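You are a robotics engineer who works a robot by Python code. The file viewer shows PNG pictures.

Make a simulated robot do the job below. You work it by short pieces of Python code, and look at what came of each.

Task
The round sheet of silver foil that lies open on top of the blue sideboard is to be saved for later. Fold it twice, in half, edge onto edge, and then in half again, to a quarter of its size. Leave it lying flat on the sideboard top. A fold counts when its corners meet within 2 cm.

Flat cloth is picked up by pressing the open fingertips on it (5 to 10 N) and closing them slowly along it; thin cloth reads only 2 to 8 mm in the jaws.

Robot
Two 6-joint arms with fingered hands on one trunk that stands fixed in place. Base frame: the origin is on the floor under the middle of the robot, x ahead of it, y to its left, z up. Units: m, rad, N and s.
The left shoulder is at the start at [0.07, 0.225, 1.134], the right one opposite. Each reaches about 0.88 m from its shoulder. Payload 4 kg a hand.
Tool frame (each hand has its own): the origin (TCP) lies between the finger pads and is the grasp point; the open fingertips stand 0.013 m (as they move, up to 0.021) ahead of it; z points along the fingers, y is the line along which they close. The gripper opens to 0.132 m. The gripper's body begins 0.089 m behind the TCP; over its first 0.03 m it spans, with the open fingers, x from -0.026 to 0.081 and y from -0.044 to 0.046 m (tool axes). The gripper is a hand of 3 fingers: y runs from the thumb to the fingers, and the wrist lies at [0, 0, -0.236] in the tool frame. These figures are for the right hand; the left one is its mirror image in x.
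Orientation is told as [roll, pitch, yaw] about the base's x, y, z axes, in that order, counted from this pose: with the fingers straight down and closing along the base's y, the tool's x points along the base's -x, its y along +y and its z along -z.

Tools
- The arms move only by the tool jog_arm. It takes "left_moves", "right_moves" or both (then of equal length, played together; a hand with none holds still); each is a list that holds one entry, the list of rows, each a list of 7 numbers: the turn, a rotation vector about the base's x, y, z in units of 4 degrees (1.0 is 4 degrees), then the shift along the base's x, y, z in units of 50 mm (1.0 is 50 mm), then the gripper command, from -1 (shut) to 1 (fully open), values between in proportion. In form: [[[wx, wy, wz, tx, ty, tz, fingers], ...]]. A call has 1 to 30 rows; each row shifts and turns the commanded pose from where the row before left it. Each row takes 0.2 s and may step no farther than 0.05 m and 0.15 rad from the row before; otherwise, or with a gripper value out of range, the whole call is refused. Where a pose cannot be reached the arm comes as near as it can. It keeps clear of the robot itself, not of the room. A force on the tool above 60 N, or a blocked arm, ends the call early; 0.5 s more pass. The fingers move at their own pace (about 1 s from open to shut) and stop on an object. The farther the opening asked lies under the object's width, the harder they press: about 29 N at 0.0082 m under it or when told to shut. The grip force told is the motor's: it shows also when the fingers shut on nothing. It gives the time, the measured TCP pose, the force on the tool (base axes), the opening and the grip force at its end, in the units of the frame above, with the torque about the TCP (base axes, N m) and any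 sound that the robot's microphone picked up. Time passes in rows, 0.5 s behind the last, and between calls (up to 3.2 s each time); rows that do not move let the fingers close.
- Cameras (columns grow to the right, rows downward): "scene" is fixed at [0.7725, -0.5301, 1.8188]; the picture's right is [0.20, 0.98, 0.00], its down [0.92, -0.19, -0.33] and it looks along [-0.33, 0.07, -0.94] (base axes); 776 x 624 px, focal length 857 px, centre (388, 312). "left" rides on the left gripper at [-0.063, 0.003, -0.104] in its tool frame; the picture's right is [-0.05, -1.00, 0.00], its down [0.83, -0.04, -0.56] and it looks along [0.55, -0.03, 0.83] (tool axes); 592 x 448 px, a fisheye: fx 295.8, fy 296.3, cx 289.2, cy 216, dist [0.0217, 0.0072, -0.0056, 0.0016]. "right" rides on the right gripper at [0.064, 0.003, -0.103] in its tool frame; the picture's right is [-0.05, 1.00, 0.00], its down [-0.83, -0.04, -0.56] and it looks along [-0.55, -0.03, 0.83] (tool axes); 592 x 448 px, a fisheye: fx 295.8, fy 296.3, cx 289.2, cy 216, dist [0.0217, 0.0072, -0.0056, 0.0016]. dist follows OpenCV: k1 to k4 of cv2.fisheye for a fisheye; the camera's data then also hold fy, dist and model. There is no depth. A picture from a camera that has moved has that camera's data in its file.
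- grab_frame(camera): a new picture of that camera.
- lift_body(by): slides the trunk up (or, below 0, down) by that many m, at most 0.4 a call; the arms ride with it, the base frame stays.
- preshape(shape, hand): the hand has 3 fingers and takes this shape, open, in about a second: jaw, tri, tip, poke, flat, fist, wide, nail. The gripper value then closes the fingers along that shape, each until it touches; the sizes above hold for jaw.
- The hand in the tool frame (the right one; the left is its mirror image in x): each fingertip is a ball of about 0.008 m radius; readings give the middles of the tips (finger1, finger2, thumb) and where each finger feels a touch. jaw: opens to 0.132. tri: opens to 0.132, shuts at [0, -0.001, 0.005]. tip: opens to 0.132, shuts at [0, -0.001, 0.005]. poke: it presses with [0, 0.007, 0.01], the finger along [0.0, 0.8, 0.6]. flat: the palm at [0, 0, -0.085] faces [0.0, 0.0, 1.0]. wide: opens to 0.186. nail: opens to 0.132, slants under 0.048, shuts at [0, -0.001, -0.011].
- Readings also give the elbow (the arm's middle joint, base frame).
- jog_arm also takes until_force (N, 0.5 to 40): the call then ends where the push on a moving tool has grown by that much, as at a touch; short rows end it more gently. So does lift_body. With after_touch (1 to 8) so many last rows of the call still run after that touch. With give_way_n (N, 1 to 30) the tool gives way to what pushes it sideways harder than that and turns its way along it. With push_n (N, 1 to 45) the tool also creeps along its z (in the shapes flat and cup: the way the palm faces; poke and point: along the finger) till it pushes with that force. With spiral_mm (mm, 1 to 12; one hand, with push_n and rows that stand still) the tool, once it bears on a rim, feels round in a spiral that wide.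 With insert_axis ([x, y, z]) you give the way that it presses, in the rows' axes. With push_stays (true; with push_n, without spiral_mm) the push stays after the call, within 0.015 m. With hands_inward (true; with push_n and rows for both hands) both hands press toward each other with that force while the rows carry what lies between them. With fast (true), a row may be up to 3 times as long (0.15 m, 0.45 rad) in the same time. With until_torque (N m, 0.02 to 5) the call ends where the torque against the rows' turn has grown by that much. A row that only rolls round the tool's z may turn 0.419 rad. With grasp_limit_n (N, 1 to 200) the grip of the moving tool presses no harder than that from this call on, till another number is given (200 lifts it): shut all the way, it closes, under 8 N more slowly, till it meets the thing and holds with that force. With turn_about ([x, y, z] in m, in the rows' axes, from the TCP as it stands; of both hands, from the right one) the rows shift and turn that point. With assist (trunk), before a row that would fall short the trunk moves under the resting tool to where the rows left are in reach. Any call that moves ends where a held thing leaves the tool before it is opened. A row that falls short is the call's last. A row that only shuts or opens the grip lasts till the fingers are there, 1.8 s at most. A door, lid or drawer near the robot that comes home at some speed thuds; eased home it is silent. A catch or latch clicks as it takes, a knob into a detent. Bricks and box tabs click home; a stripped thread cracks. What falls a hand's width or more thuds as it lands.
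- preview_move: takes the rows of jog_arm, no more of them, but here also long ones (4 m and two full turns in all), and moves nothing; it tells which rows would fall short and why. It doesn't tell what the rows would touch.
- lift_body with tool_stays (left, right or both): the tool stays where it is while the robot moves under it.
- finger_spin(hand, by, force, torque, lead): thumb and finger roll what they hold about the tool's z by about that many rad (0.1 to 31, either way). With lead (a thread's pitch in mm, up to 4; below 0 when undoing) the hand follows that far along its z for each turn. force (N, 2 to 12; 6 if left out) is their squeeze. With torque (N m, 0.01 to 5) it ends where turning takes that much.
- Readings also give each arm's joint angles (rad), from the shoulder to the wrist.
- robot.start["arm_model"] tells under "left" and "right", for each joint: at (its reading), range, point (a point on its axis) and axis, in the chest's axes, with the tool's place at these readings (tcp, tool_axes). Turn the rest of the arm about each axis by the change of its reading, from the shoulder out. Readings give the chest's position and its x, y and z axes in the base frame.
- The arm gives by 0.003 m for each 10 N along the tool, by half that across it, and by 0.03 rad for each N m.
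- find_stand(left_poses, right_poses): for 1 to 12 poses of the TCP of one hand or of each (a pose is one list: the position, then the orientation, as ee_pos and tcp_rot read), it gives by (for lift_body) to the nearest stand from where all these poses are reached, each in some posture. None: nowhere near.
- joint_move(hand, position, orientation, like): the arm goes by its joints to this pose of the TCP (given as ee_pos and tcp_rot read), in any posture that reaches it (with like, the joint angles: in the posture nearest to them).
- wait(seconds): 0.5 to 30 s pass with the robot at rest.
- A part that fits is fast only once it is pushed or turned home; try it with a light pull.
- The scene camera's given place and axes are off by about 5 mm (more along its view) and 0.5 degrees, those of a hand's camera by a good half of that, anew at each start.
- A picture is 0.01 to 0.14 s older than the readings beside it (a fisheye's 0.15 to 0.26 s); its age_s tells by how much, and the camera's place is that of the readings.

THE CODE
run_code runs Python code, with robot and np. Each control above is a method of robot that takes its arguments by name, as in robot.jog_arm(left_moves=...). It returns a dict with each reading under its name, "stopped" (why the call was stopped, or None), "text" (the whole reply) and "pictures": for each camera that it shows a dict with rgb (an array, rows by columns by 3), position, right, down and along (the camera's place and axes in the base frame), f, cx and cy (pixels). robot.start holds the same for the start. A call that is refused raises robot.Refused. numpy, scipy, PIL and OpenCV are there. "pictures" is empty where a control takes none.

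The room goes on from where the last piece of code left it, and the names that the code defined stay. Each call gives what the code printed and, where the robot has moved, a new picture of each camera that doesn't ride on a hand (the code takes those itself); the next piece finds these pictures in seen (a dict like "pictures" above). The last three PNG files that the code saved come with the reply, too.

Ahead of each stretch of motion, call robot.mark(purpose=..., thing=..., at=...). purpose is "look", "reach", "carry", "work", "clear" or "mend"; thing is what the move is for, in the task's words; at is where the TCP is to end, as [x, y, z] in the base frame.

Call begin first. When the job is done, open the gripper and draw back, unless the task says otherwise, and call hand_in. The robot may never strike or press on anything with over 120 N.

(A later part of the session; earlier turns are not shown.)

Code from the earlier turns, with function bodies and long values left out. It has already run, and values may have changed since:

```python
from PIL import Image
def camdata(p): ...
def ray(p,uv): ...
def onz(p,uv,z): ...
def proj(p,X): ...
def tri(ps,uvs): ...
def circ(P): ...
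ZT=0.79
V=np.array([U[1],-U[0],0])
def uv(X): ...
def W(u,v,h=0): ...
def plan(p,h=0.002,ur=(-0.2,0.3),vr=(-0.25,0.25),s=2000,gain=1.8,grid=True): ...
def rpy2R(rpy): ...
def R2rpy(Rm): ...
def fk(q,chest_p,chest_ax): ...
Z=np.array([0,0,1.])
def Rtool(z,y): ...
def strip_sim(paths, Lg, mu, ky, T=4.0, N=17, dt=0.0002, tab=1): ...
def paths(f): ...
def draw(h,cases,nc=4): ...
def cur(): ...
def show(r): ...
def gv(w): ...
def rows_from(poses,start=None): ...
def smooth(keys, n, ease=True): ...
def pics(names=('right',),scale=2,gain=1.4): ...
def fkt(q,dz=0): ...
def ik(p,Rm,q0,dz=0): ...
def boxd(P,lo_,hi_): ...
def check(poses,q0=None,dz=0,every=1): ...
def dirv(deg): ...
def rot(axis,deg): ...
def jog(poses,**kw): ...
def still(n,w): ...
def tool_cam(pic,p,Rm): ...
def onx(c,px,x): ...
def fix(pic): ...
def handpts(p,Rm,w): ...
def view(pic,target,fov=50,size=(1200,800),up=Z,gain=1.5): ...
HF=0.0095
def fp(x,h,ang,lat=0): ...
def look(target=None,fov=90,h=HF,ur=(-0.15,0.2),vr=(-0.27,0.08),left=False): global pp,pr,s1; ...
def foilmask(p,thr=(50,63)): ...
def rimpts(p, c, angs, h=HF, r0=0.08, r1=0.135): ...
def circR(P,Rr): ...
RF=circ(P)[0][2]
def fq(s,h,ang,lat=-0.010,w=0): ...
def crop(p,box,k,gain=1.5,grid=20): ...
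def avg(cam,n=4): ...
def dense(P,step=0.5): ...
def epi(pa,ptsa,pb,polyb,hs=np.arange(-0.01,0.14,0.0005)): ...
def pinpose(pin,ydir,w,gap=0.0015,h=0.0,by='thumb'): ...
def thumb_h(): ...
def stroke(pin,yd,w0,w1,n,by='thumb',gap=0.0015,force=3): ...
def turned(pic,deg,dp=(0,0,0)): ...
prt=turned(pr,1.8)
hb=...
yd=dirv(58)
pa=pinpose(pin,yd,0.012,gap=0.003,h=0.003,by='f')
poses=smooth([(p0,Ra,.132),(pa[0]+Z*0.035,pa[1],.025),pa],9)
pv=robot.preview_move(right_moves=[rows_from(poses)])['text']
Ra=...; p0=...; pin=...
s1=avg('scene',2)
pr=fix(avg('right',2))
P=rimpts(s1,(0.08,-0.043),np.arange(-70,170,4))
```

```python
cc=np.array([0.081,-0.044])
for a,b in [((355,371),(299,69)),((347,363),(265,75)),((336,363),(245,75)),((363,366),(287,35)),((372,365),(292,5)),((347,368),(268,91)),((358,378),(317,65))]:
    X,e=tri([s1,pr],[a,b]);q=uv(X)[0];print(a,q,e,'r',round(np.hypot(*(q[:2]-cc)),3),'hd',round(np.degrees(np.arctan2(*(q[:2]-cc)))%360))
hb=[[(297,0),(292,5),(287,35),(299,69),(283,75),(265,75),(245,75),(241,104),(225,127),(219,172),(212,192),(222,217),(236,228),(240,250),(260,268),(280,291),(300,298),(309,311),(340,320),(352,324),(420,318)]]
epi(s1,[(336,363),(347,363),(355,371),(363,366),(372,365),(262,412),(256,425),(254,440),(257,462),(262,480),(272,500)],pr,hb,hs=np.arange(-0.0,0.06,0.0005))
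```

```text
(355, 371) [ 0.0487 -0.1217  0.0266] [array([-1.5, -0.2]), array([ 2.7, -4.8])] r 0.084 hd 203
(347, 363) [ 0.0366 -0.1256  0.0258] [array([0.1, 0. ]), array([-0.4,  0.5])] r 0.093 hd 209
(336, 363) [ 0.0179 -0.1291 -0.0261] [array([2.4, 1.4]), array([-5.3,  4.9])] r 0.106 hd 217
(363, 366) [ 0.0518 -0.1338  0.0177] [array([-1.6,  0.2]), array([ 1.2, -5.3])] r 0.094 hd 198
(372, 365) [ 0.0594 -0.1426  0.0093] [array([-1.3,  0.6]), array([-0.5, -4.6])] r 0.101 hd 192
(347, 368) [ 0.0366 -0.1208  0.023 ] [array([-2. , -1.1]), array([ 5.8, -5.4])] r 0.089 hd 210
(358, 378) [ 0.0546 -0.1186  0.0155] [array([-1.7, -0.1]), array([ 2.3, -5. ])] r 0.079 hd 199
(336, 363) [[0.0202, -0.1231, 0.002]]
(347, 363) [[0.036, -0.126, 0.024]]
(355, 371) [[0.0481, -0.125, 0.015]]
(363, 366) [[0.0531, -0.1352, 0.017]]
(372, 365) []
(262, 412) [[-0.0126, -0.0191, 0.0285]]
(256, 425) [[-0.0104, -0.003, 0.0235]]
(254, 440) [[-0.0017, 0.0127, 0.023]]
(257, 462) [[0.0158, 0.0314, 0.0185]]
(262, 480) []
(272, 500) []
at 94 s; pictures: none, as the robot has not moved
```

```python
yd=dirv(203);pin=(0.083,-0.036)
p0,Ra=cur()
pa=pinpose(pin,yd,0.012,gap=0.001,h=0.003)
robot.mark(purpose='mend',thing='silver foil, smooth it flat',at=list(pa[0]))
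mid=(p0+pa[0])/2
keys=[(p0,Ra,.11),(p0+Z*0.025,rot(Z,8)@Ra,.10),(mid+Z*0.04,Rtool(-Z,dirv(130)),.04),(pa[0]+Z*0.02,rot(Z,-8)@pa[1],.012),pa]
poses=smooth(keys,24)
pv=robot.preview_move(right_moves=[rows_from(poses)])['text'];print(pv)
if pv.startswith('every row'):
    r=jog(poses)
    r=robot.jog_arm(right_moves=[still(4,.012)],push_n=6);show(r);print(thumb_h())
    r=stroke(pin,yd,0.012,0.112,12,gap=0.002,force=6)
    look()
    Image.fromarray(plan(pr,h=HF,ur=(-0.15,0.2),vr=(-0.27,0.08),s=2500,gain=1.2)).save('b.png')
```

```text
every row is in reach
right fingertips at the last pose, as now bent (base frame): [[0.495, -0.533, 0.813], [0.504, -0.511, 0.813], [0.609, -0.567, 0.804]]
t 99.7 stop None uvh [ 0.0741 -0.0519  0.0239] rpy [ 4.5 -0.4 67.8] F(uvz) [-0.4 -0.4  2.2] T [-0.04, -0.03, 0.02] w 0.0137 gf 6.0
  tips [[0.0121, 0.0132, 0.0048], [-0.0124, 0.0139, 0.005], [-0.0003, -0.0134, 0.0027]] q [2.215, 0.7, 0.0, 1.028, 2.71, 1.169, -0.002] elbow [-0.0383 -0.3242  0.3903] chest [0.0191, 0.001, 1.0535]
   {"right joints allow a turn about the tool's z of": [2.967, -2.967]}
t 100.8 stop None uvh [ 0.0753 -0.0509  0.022 ] rpy [ 4.4 -0.4 67.7] F(uvz) [-0.1  0.4  6.6] T [-0.01, -0.01, 0.01] w 0.0086 gf 1.1
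  tips [[0.012, 0.0086, 0.0041], [-0.013, 0.0113, 0.0045], [0.0001, -0.008, 0.0022]] q [2.211, 0.7, 0.0, 1.028, 2.71, 1.162, 0.0] elbow [-0.0371 -0.3232  0.387 ] chest [0.0191, 0.0012, 1.0535]
   {'left_mean force': [-0.23, -0.06, -0.09], 'right_mean force': [0.13, -0.43, 3.66], 'right_touch': [None, None, [0.0034, -0.0084, 0.0114]], "right joints allow a turn about the tool's z of": [2.967, -2.967]}
[array([ 0.0608, -0.0544,  0.0185]), array([ 0.0827, -0.0667,  0.0185]), array([ 0.0782, -0.0437,  0.0192])]
t 104.0 stop None uvh [ 0.0551 -0.0982  0.0239] rpy [ 0.3 -0.4 67.7] F(uvz) [1.1 2.1 9.6] T [0.32, 0.48, -0.07] w 0.1122 gf 0.1
  tips [[0.0118, 0.0647, 0.0052], [-0.0117, 0.0582, 0.0074], [-0.0005, -0.0667, 0.0031]] q [2.524, 0.887, 0.0, 1.44, 2.332, 1.026, 0.265] elbow [-0.1229 -0.3445  0.4136] chest [0.0193, 0.0015, 1.0535]
   {'right_touch': [None, [-0.0086, 0.0628, 0.0149], None], "right joints allow a turn about the tool's z of": [2.793, -3.142]}
[array([ 0.0189, -0.1532,  0.019 ]), array([ 0.043 , -0.1564,  0.0169]), array([ 0.0817, -0.0371,  0.0204])]
at 105 s; pictures: scene, right.png, a.png, b.png
```

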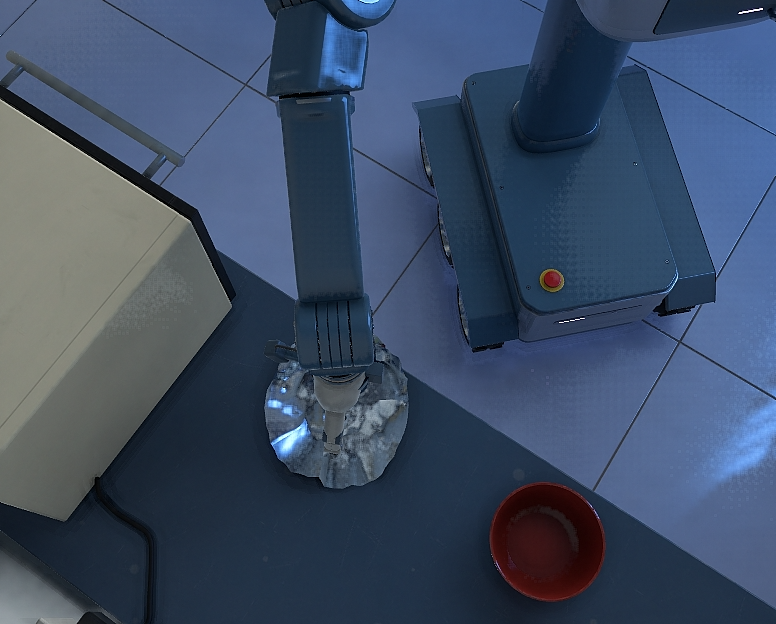

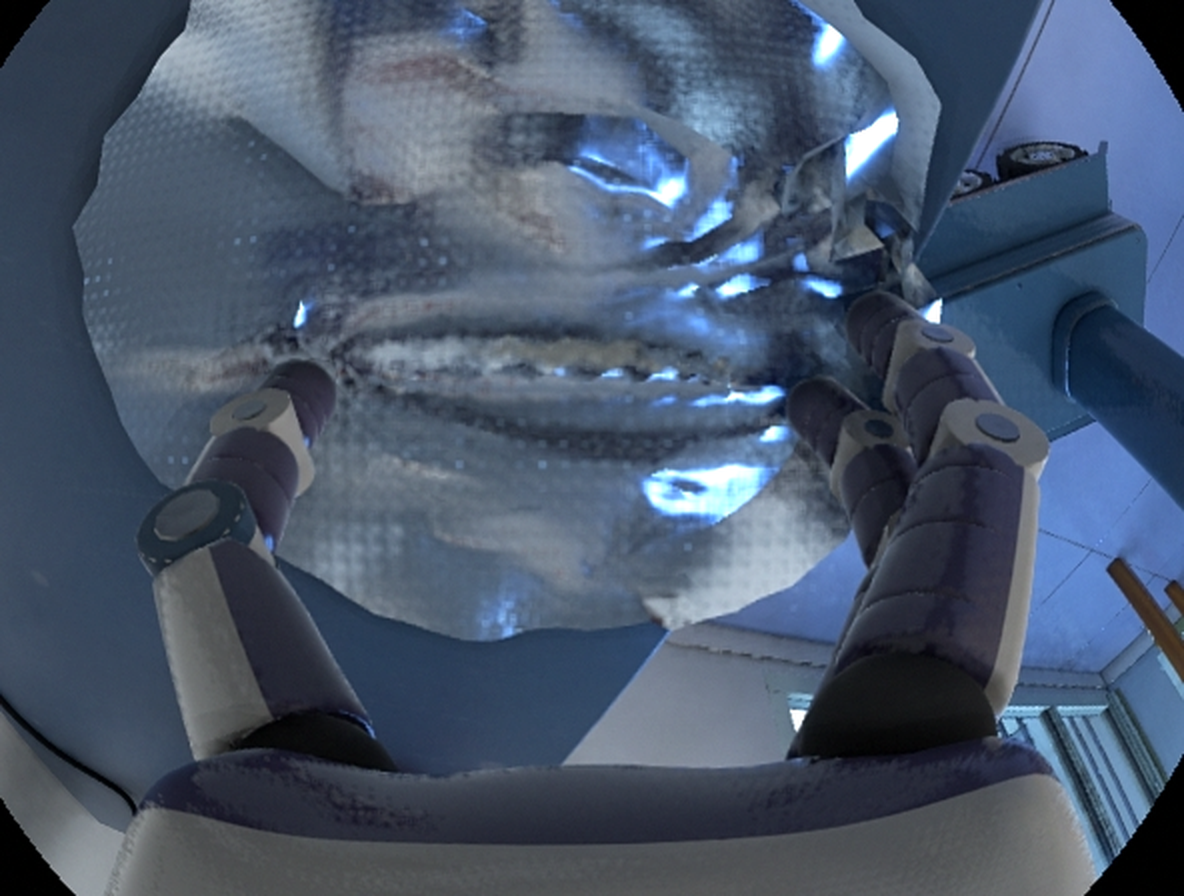

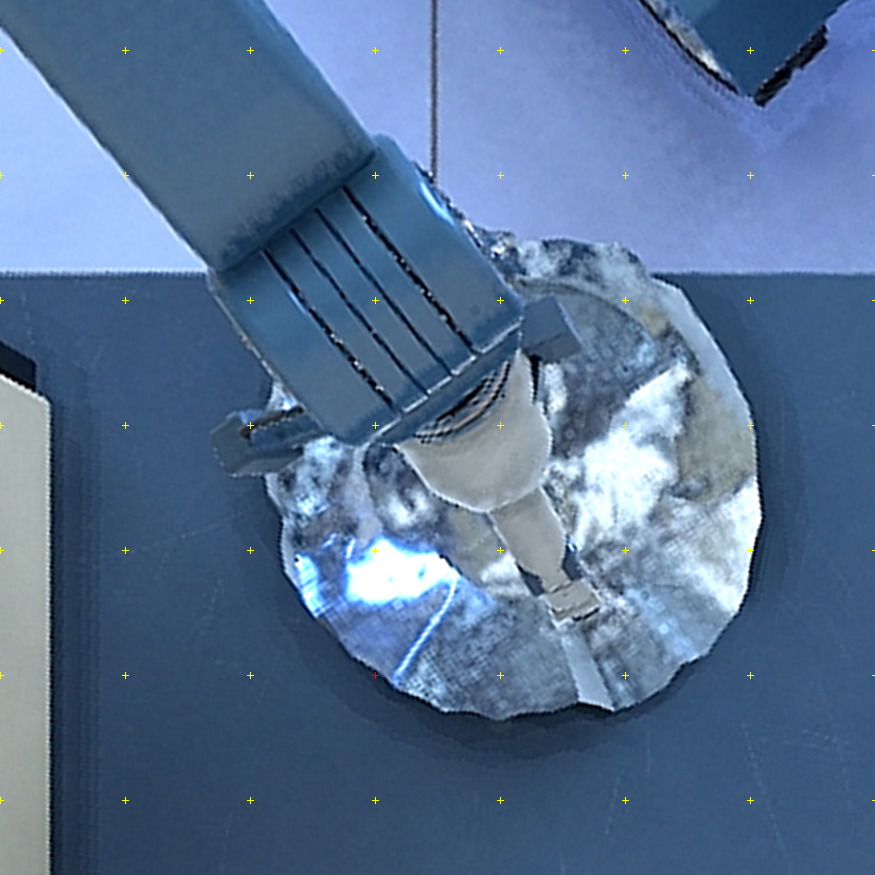

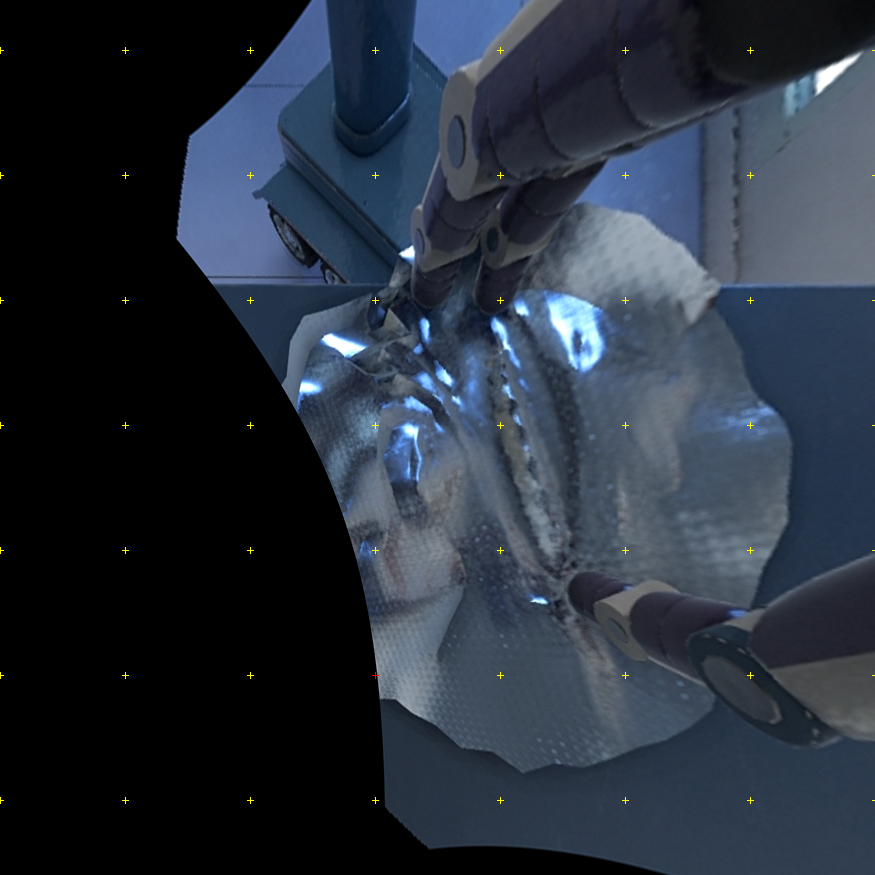

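```python
p0,Ra=cur()
Rw=Rtool(-Z,dirv(113))
tg=W(0.068,-0.075,0.13)
robot.mark(purpose='reach',thing='silver foil, opposite edges',at=list(W(0.068,-0.075,0.015)))
poses=smooth([(p0,Ra,.112),(p0+Z*0.04,rot(Z,-3)@Ra,.112),(tg,Rw,.132)],15)
pv=robot.preview_move(right_moves=[rows_from(poses)])['text'];print(pv)
if pv.startswith('every row'):
    r=jog(poses)
    r=robot.preshape(shape='wide',hand='right');show(r)
    look()
    Image.fromarray(plan(pr,h=HF,ur=(-0.15,0.2),vr=(-0.27,0.08),s=2500,gain=1.2)).save('b.png')
```

```text
every row is in reach
right fingertips at the last pose, as now bent (base frame): [[0.549, -0.474, 0.91], [0.572, -0.481, 0.909], [0.514, -0.589, 0.913]]
t 108.6 stop None uvh [ 0.0691 -0.0734  0.125 ] rpy [ -0.8   0.3 -22.4] F(uvz) [-0.4 -0.4 -0.3] T [0.0, 0.0, -0.01] w 0.13 gf 0.1
  tips [[0.0124, 0.0737, 0.0043], [-0.0122, 0.074, 0.0053], [-0.0001, -0.0748, 0.0036]] q [2.585, 0.749, 0.0, 1.253, 2.48, 1.246, 1.738] elbow [-0.0938 -0.3605  0.4487] chest [0.0196, 0.001, 1.0537]
   {"right joints allow a turn about the tool's z of": [1.222, -4.712]}
t 109.5 stop None uvh [ 0.0682 -0.0743  0.1261] rpy [ -0.8   0.3 -22.3] F(uvz) [-0.1  0.1  0.2] T [-0.03, -0.01, 0.02] w 0.1858 gf 0.1
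  tips [[0.0127, 0.1021, -0.0119], [-0.012, 0.1023, -0.0121], [0.0003, -0.101, -0.0154]] q [2.587, 0.752, 0.0, 1.255, 2.477, 1.246, 1.737] elbow [-0.0938 -0.3605  0.4487] chest [0.0196, 0.0009, 1.0537]
at 110 s; pictures: scene, right.png, a.png, b.png
```

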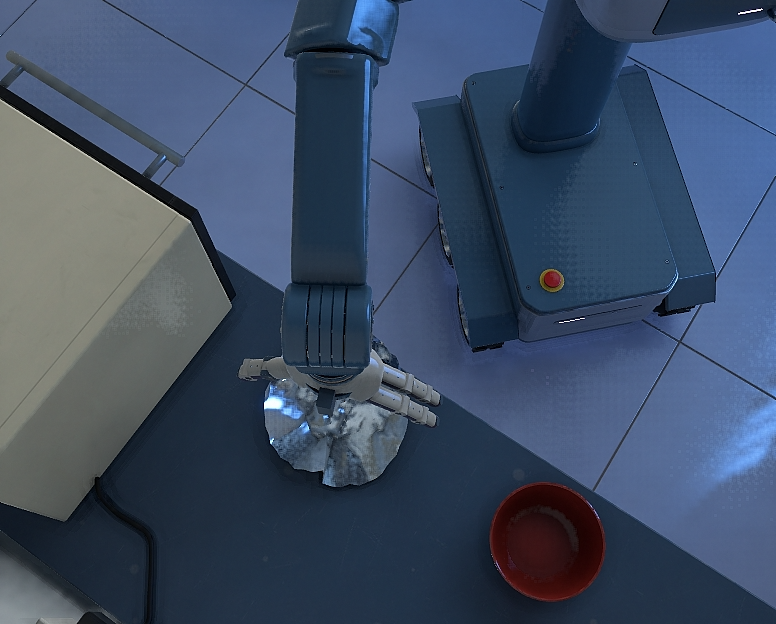

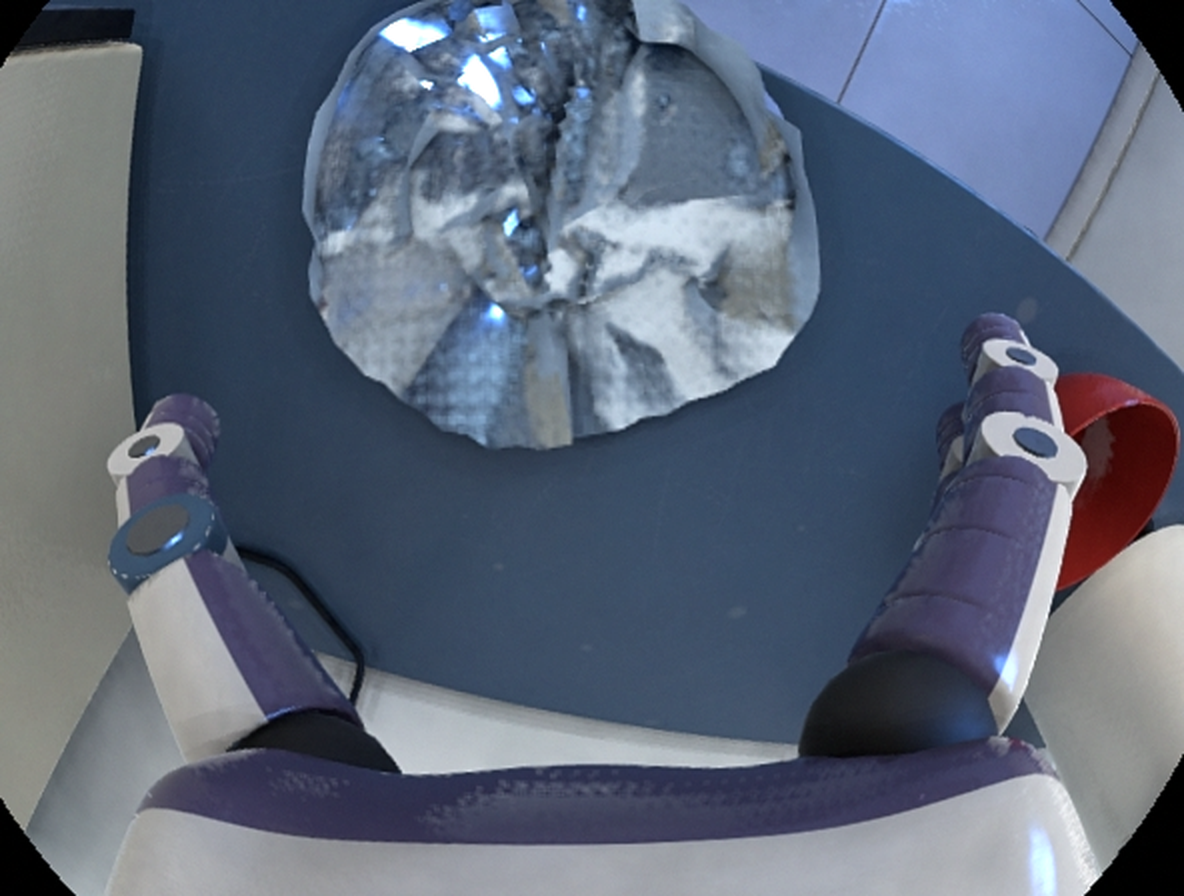

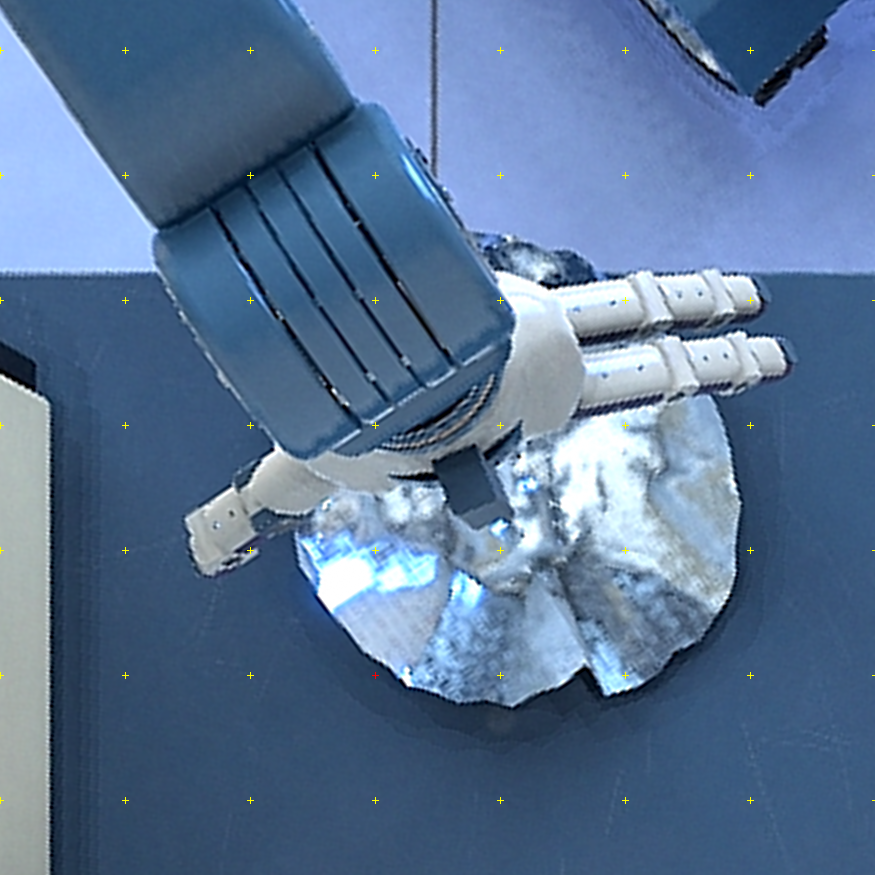

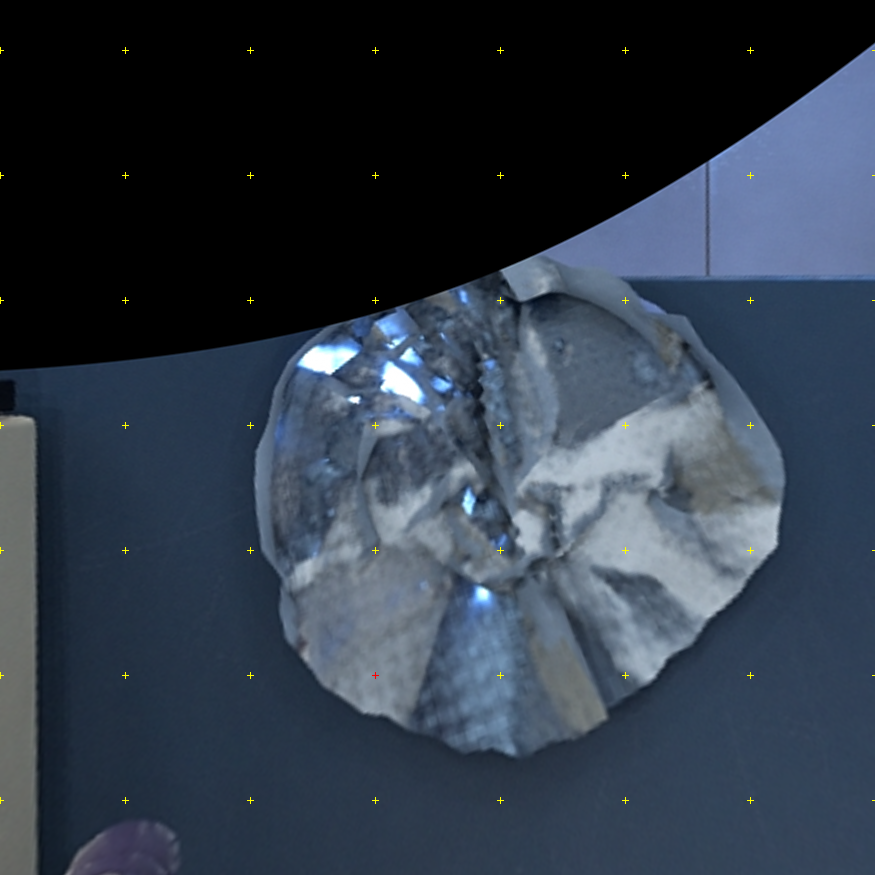

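```python
s1=avg('scene',2);pr=fix(avg('right',2))
Image.fromarray(crop(pr,(135,0,425,240),4,1.3)).save('b.png')
Image.fromarray(crop(s1,(245,325,425,505),6)).save('a.png')
print(uv(pr['position']))
```

```text
[[ 0.0465 -0.128   0.2306]]
at 110 s; pictures: b.png, a.png
```

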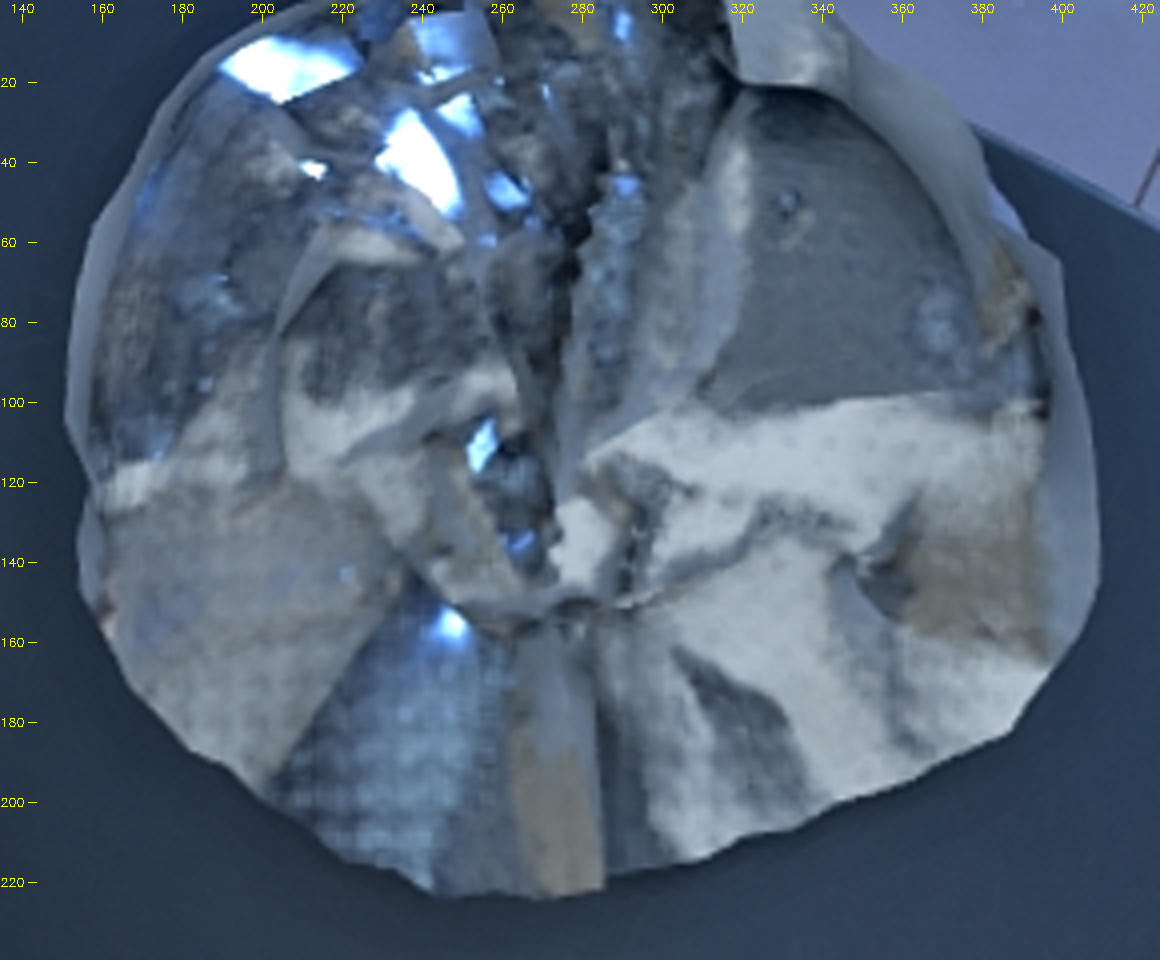

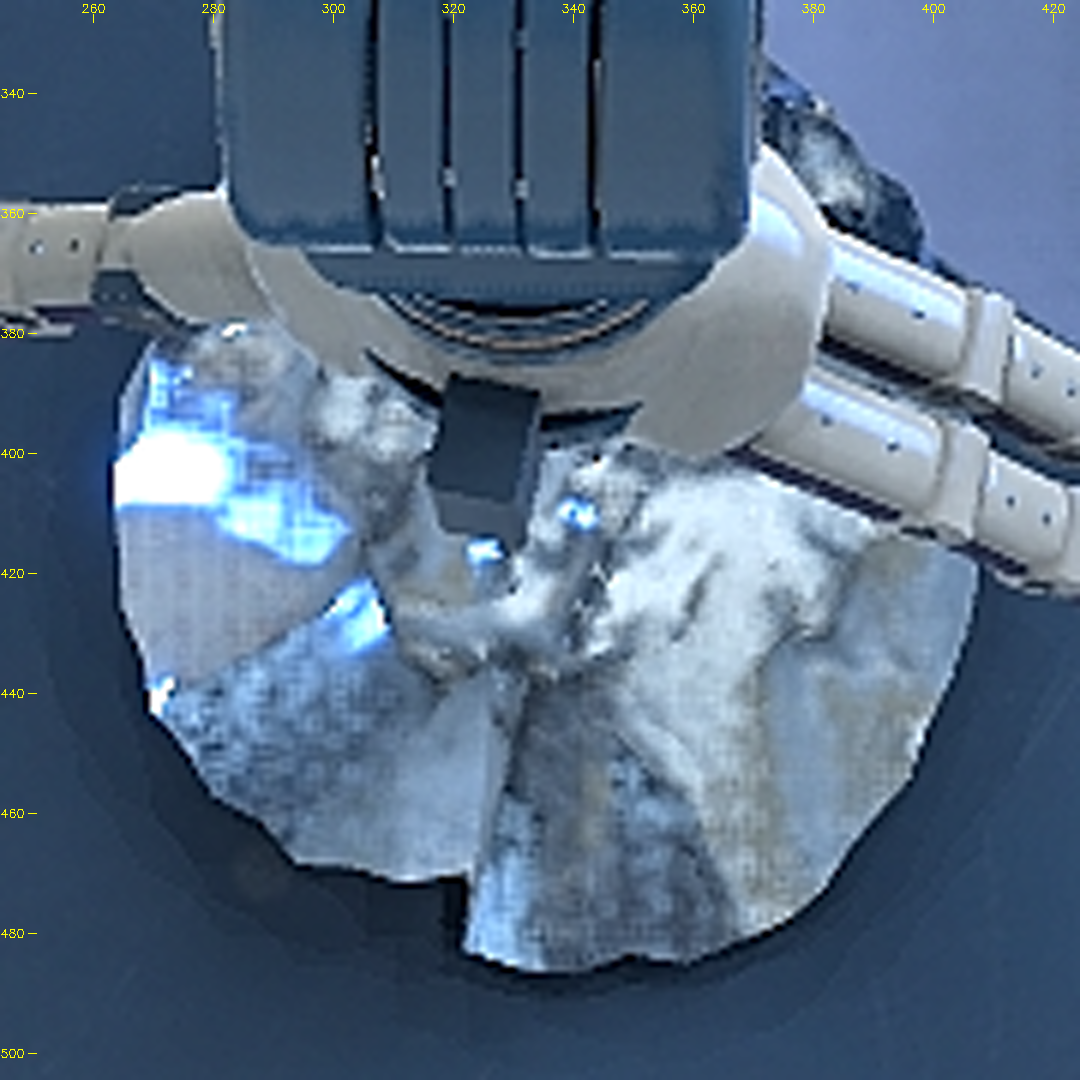

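```python
hb=[[(212,0),(190,13),(176,28),(167,46),(157,58),(153,80),(151,104),(156,118),(154,133),(154,149),(163,162),(168,173),(182,187),(191,191),(202,201),(211,206),(221,215),(233,217),(243,223),(255,222),(270,224),(286,222),(286,218),(310,214),(321,209),(333,206),(344,200),(358,196),(387,183),(405,158),(410,143),(408,118),(401,85),(399,65),(391,58),(383,45),(378,30),(362,16),(344,0)]]
epi(s1,[(269,381),(264,395),(264,422),(269,443),(280,457),(294,468),(310,471),(322,470),(322,483),(335,486),(350,484),(360,485),(379,476),(387,463),(397,453),(407,425),(397,360),(380,340)],pr,hb,hs=np.arange(-0.0,0.1,0.0005))
for a,b in [((322,470),(286,222)),((294,468),(243,223)),((269,443),(202,201)),((360,485),(344,200)),((379,476),(387,183)),((330,434),(277,153))]:
    X,e=tri([s1,pr],[a,b]);print(a,uv(X)[0],e)
```

```text
(269, 381) [[-0.0218, -0.0508, 0.053]]
(264, 395) [[-0.0161, -0.0337, 0.055]]
(264, 422) [[0.0003, -0.0091, 0.044]]
(269, 443) [[0.0171, 0.0065, 0.032]]
(280, 457) [[0.038, 0.0128, 0.0345]]
(294, 468) [[0.0588, 0.0139, 0.033]]
(310, 471) [[0.0766, 0.0067, 0.0355]]
(322, 470) [[0.0871, -0.0022, 0.0335], [0.0874, -0.002, 0.0355]]
(322, 483) [[0.093, 0.0086, 0.015]]
(335, 486) [[0.1072, 0.0026, 0.011]]
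(350, 484) [[0.1204, -0.0092, 0.01]]
(360, 485) [[0.1304, -0.0152, 0.006]]
(379, 476) [[0.1439, -0.0355, 0.0135]]
(387, 463) [[0.1447, -0.0513, 0.029]]
(397, 453) [[0.1484, -0.0666, 0.035]]
(407, 425) [[0.1413, -0.098, 0.0485]]
(397, 360) []
(380, 340) []
(322, 470) [ 0.0877 -0.0017  0.0382] [array([-0.2, -0. ]), array([ 0.2, -0. ])]
(294, 468) [0.0573 0.0144 0.0335] [array([-1.3, -0.5]), array([ 1.8, -0. ])]
(269, 443) [0.0182 0.0065 0.0335] [array([0.5, 0.3]), array([-0.9, -0.1])]
(360, 485) [ 0.1327 -0.0176  0.0038] [array([ 2.8, -0.4]), array([-3.6,  1.1])]
(379, 476) [ 0.151  -0.0445  0.0151] [array([ 9.2, -3.3]), array([-12.2,   6. ])]
(330, 434) [ 0.0655 -0.044   0.011 ] [array([-1.3, -0.2]), array([ 1.8, -0.2])]
at 110 s; pictures: none, as the robot has not moved
```

```python
p0,Ra=cur()
for px,h in [((151,104),0.053),((154,133),0.055),((154,149),0.055),((410,143),0.042),((408,118),0.047),((401,85),0.048),((399,65),0.048)]:
    X=onz(pr,px,ZT+h)[0];print(px,uv(X)[0],np.round(Ra.T@(X-p0),3))
def gw(w): return float(np.clip(2*w/0.186-1,-1,1))
WSCALE=[0.186]
def gv(w): return float(np.clip(2*w/WSCALE[0]-1,-1,1))
```

```text
(151, 104) [-0.0273 -0.066   0.053 ] [ 0.029 -0.09   0.075]
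(154, 133) [-0.0209 -0.0479  0.055 ] [ 0.01  -0.091  0.072]
(154, 149) [-0.0192 -0.0366  0.055 ] [-0.001 -0.094  0.072]
(410, 143) [ 0.1447 -0.097   0.042 ] [-0.01   0.08   0.083]
(408, 118) [ 0.1321 -0.1126  0.047 ] [0.01  0.075 0.078]
(401, 85) [ 0.1171 -0.1298  0.048 ] [0.031 0.068 0.077]
(399, 65) [ 0.1102 -0.1406  0.048 ] [0.044 0.066 0.077]
at 110 s; pictures: none, as the robot has not moved
```

```python
p0,Ra=cur()
T1=W(0.0622,-0.068,0.034)
robot.mark(purpose='reach',thing='silver foil, opposite edges',at=list(T1))
poses=smooth([(p0,Ra,.186),(T1+Z*0.04,Rw,.186),(T1,Rw,.186)],7)
pv=robot.preview_move(right_moves=[rows_from(poses)])['text'];print(pv)
if pv.startswith('every row'):
    r=jog(poses);look()
```

```text
every row is in reach
right fingertips at the last pose, as now bent (base frame): [[0.565, -0.445, 0.836], [0.587, -0.454, 0.836], [0.499, -0.637, 0.84]]
t 111.5 stop None uvh [ 0.061  -0.0686  0.0343] rpy [ -0.2   0.3 -22.5] F(uvz) [0.4 0.6 0.4] T [-0.01, 0.02, 0.02] w 0.1857 gf 0.0
  tips [[0.0115, 0.1023, -0.0128], [-0.0118, 0.1022, -0.0136], [0.0, -0.1016, -0.0159]] q [2.416, 0.799, 0.0, 1.271, 2.487, 1.059, 1.717] elbow [-0.0864 -0.339   0.4113] chest [0.0196, 0.0009, 1.0537]
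   {"right joints allow a turn about the tool's z of": [1.222, -4.538]}
at 112 s; pictures: scene, right.png, a.png
```

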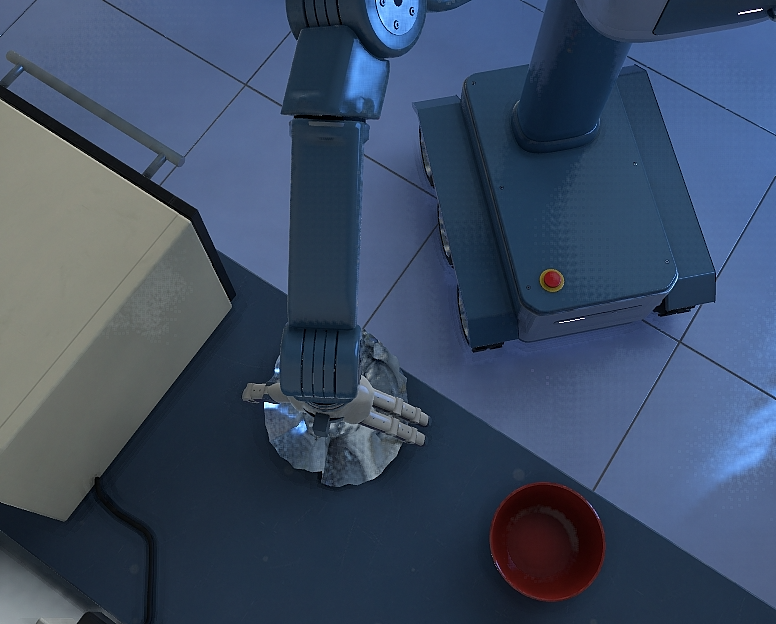

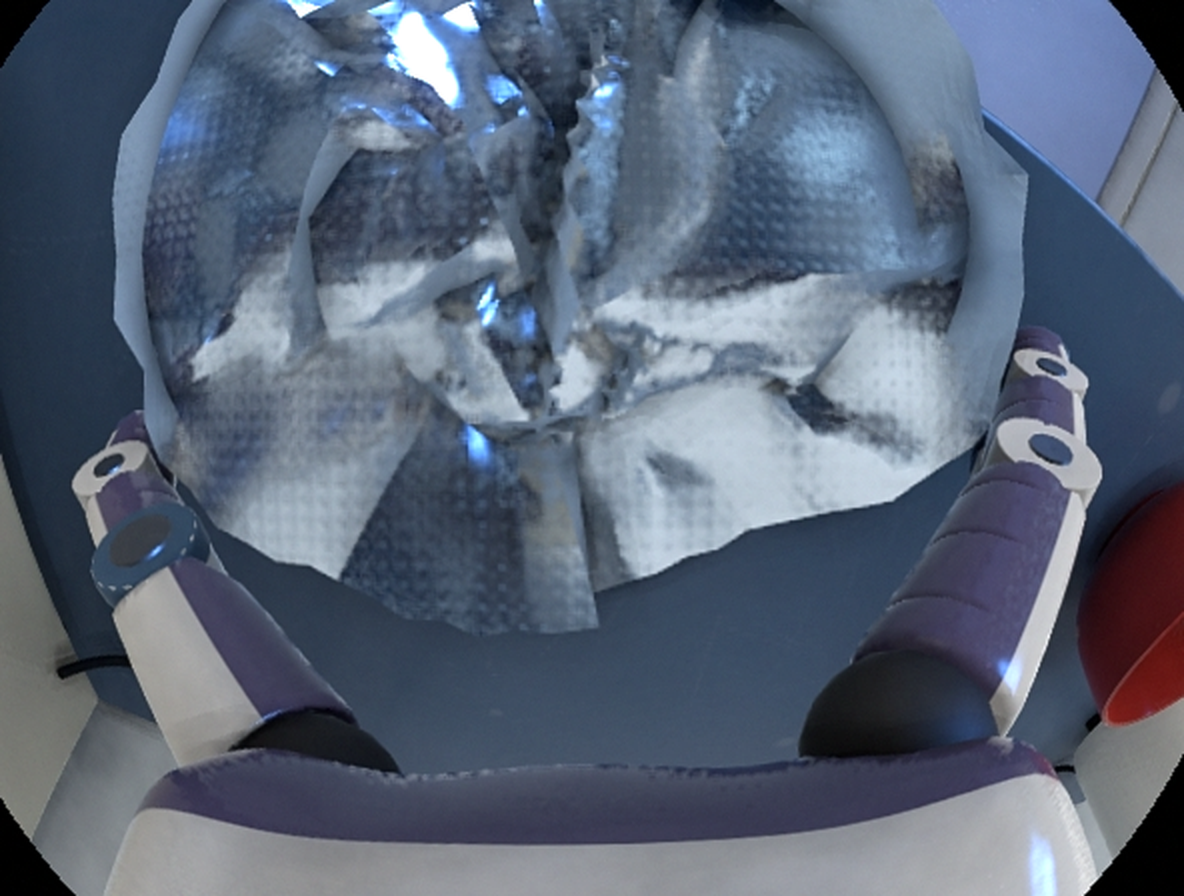

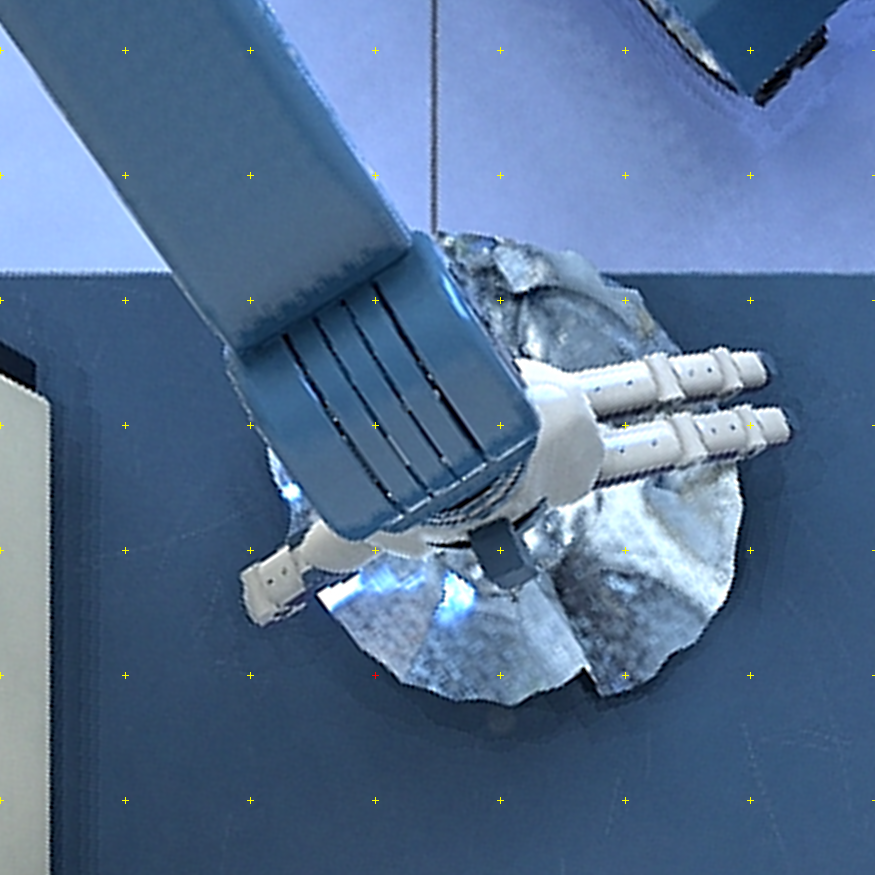

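```python
prA=pr if False else None
robot.mark(purpose='work',thing='silver foil, first fold',at=list(W(0.0622,-0.068,0.09)))
def sq(w,h): return (W(0.0622,-0.068,h),Rw,w)
ws=np.linspace(0.186,0.115,9)[1:]
hs=np.interp(ws,[0.115,0.14,0.165,0.186],[0.074,0.061,0.044,0.034])
poses=[sq(w,h) for w,h in zip(ws,hs)]
r=jog(poses);look()
```

```text
t 113.7 stop None uvh [ 0.0638 -0.067   0.074 ] rpy [ -0.1  -0.2 -22.3] F(uvz) [ 0.2 -0.2  1.2] T [0.02, -0.01, -0.01] w 0.1193 gf 3.3
  tips [[0.0122, 0.0665, 0.0053], [-0.0125, 0.0664, 0.0049], [-0.0003, -0.0687, 0.0038]] q [2.498, 0.794, 0.0, 1.267, 2.473, 1.133, 1.721] elbow [-0.096  -0.3482  0.427 ] chest [0.0196, 0.0009, 1.0537]
   {"right joints allow a turn about the tool's z of": [1.222, -4.538]}
at 115 s; pictures: scene, right.png, a.png
```

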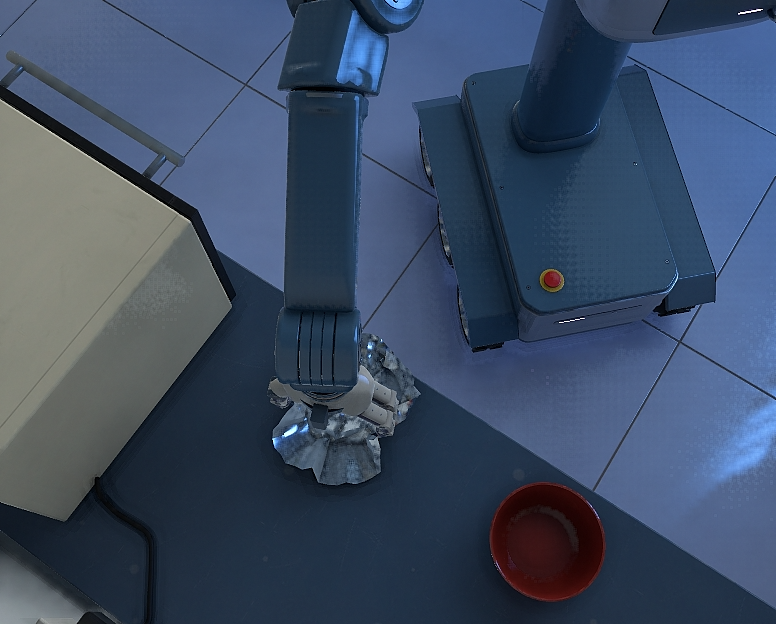

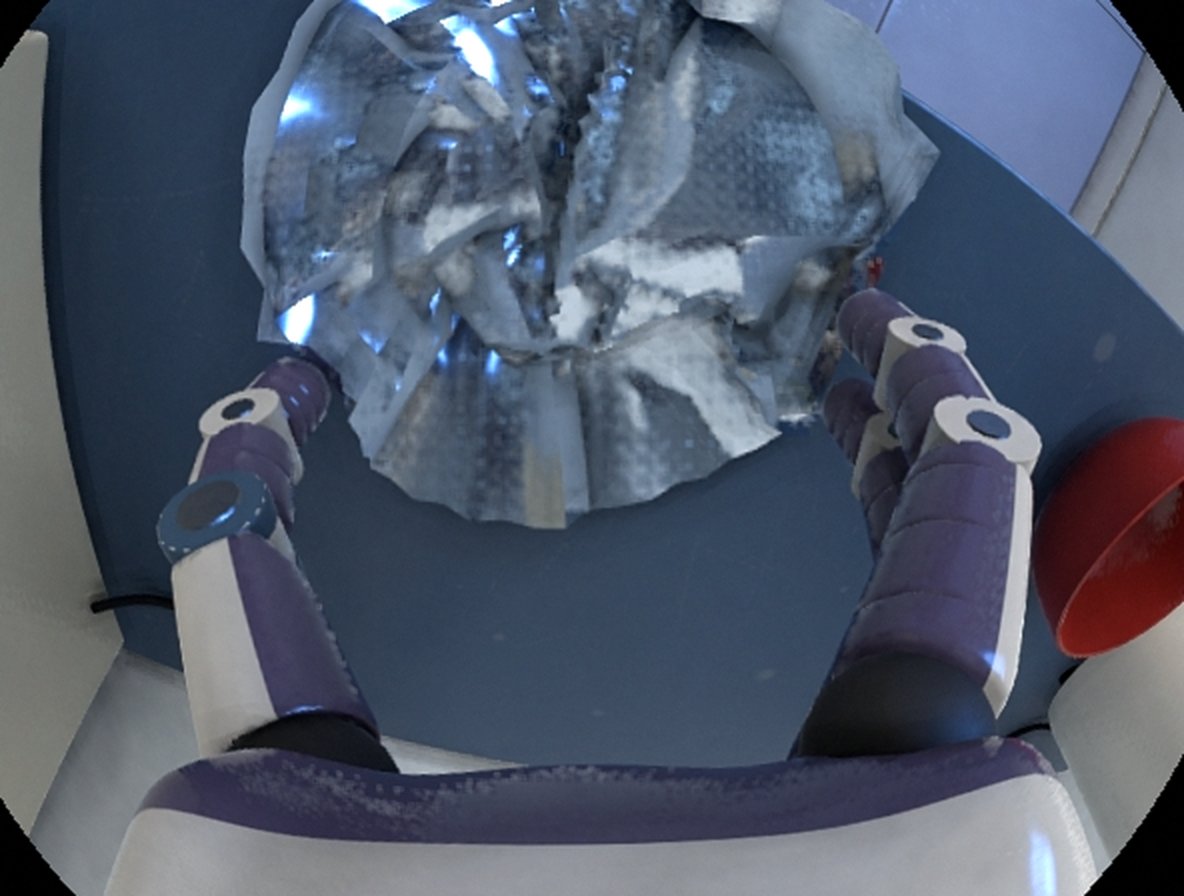

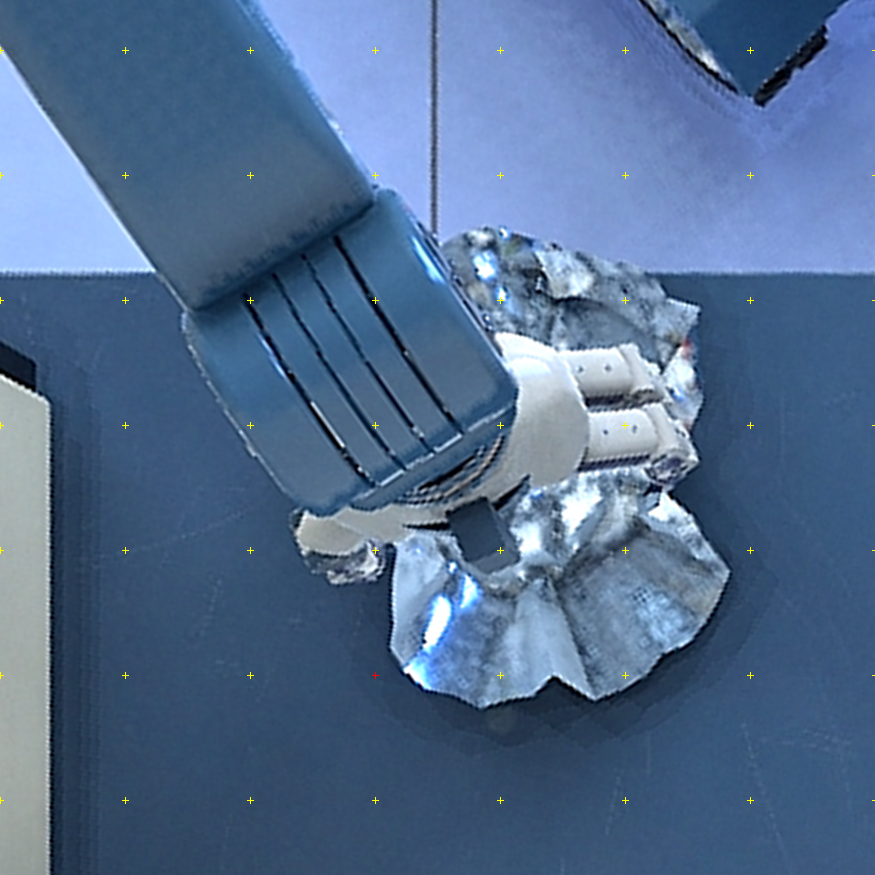

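```python
p0,Ra=cur()
tg=W(0.062,-0.085,0.15)
robot.mark(purpose='mend',thing='silver foil, ridge in the fold line',at=list(W(0.06,-0.07,0.025)))
poses=[(p0+Z*0.002,Rw,0.14)]+smooth([(p0+Z*0.002,Rw,.14),(p0+Z*0.04,Rw,.14),(tg,rot(Z,20)@Rw,.13)],6)
pv=robot.preview_move(right_moves=[rows_from(poses)])['text'];print(pv)
if pv.startswith('every row'):
    r=jog(poses)
    s1=avg('scene',2);pr=fix(avg('right',2))
    Image.fromarray(crop(pr,(135,0,455,260),4,1.3)).save('b.png')
    Image.fromarray(crop(s1,(245,315,435,505),6)).save('a.png')
    Image.fromarray(plan(pr,h=HF,ur=(-0.15,0.2),vr=(-0.27,0.08),s=2500,gain=1.2)).save('c.png')
```

```text
every row is in reach
right fingertips at the last pose, as now bent (base frame): [[0.515, -0.474, 0.934], [0.539, -0.474, 0.934], [0.522, -0.593, 0.935]]
t 116.5 stop None uvh [ 0.0626 -0.0872  0.1501] rpy [ 0.4  0.  -2.6] F(uvz) [ 0.8  0.1 -0.1] T [0.02, 0.02, 0.0] w 0.1306 gf 0.0
  tips [[0.012, 0.0733, 0.0052], [-0.0118, 0.0728, 0.0056], [0.0001, -0.0743, 0.0036]] q [2.679, 0.778, 0.0, 1.295, 2.443, 1.293, 1.412] elbow [-0.115  -0.3709  0.4544] chest [0.0196, 0.0008, 1.0537]
   {"right joints allow a turn about the tool's z of": [1.571, -4.363]}
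at 117 s; pictures: scene, b.png, a.png, c.png
```

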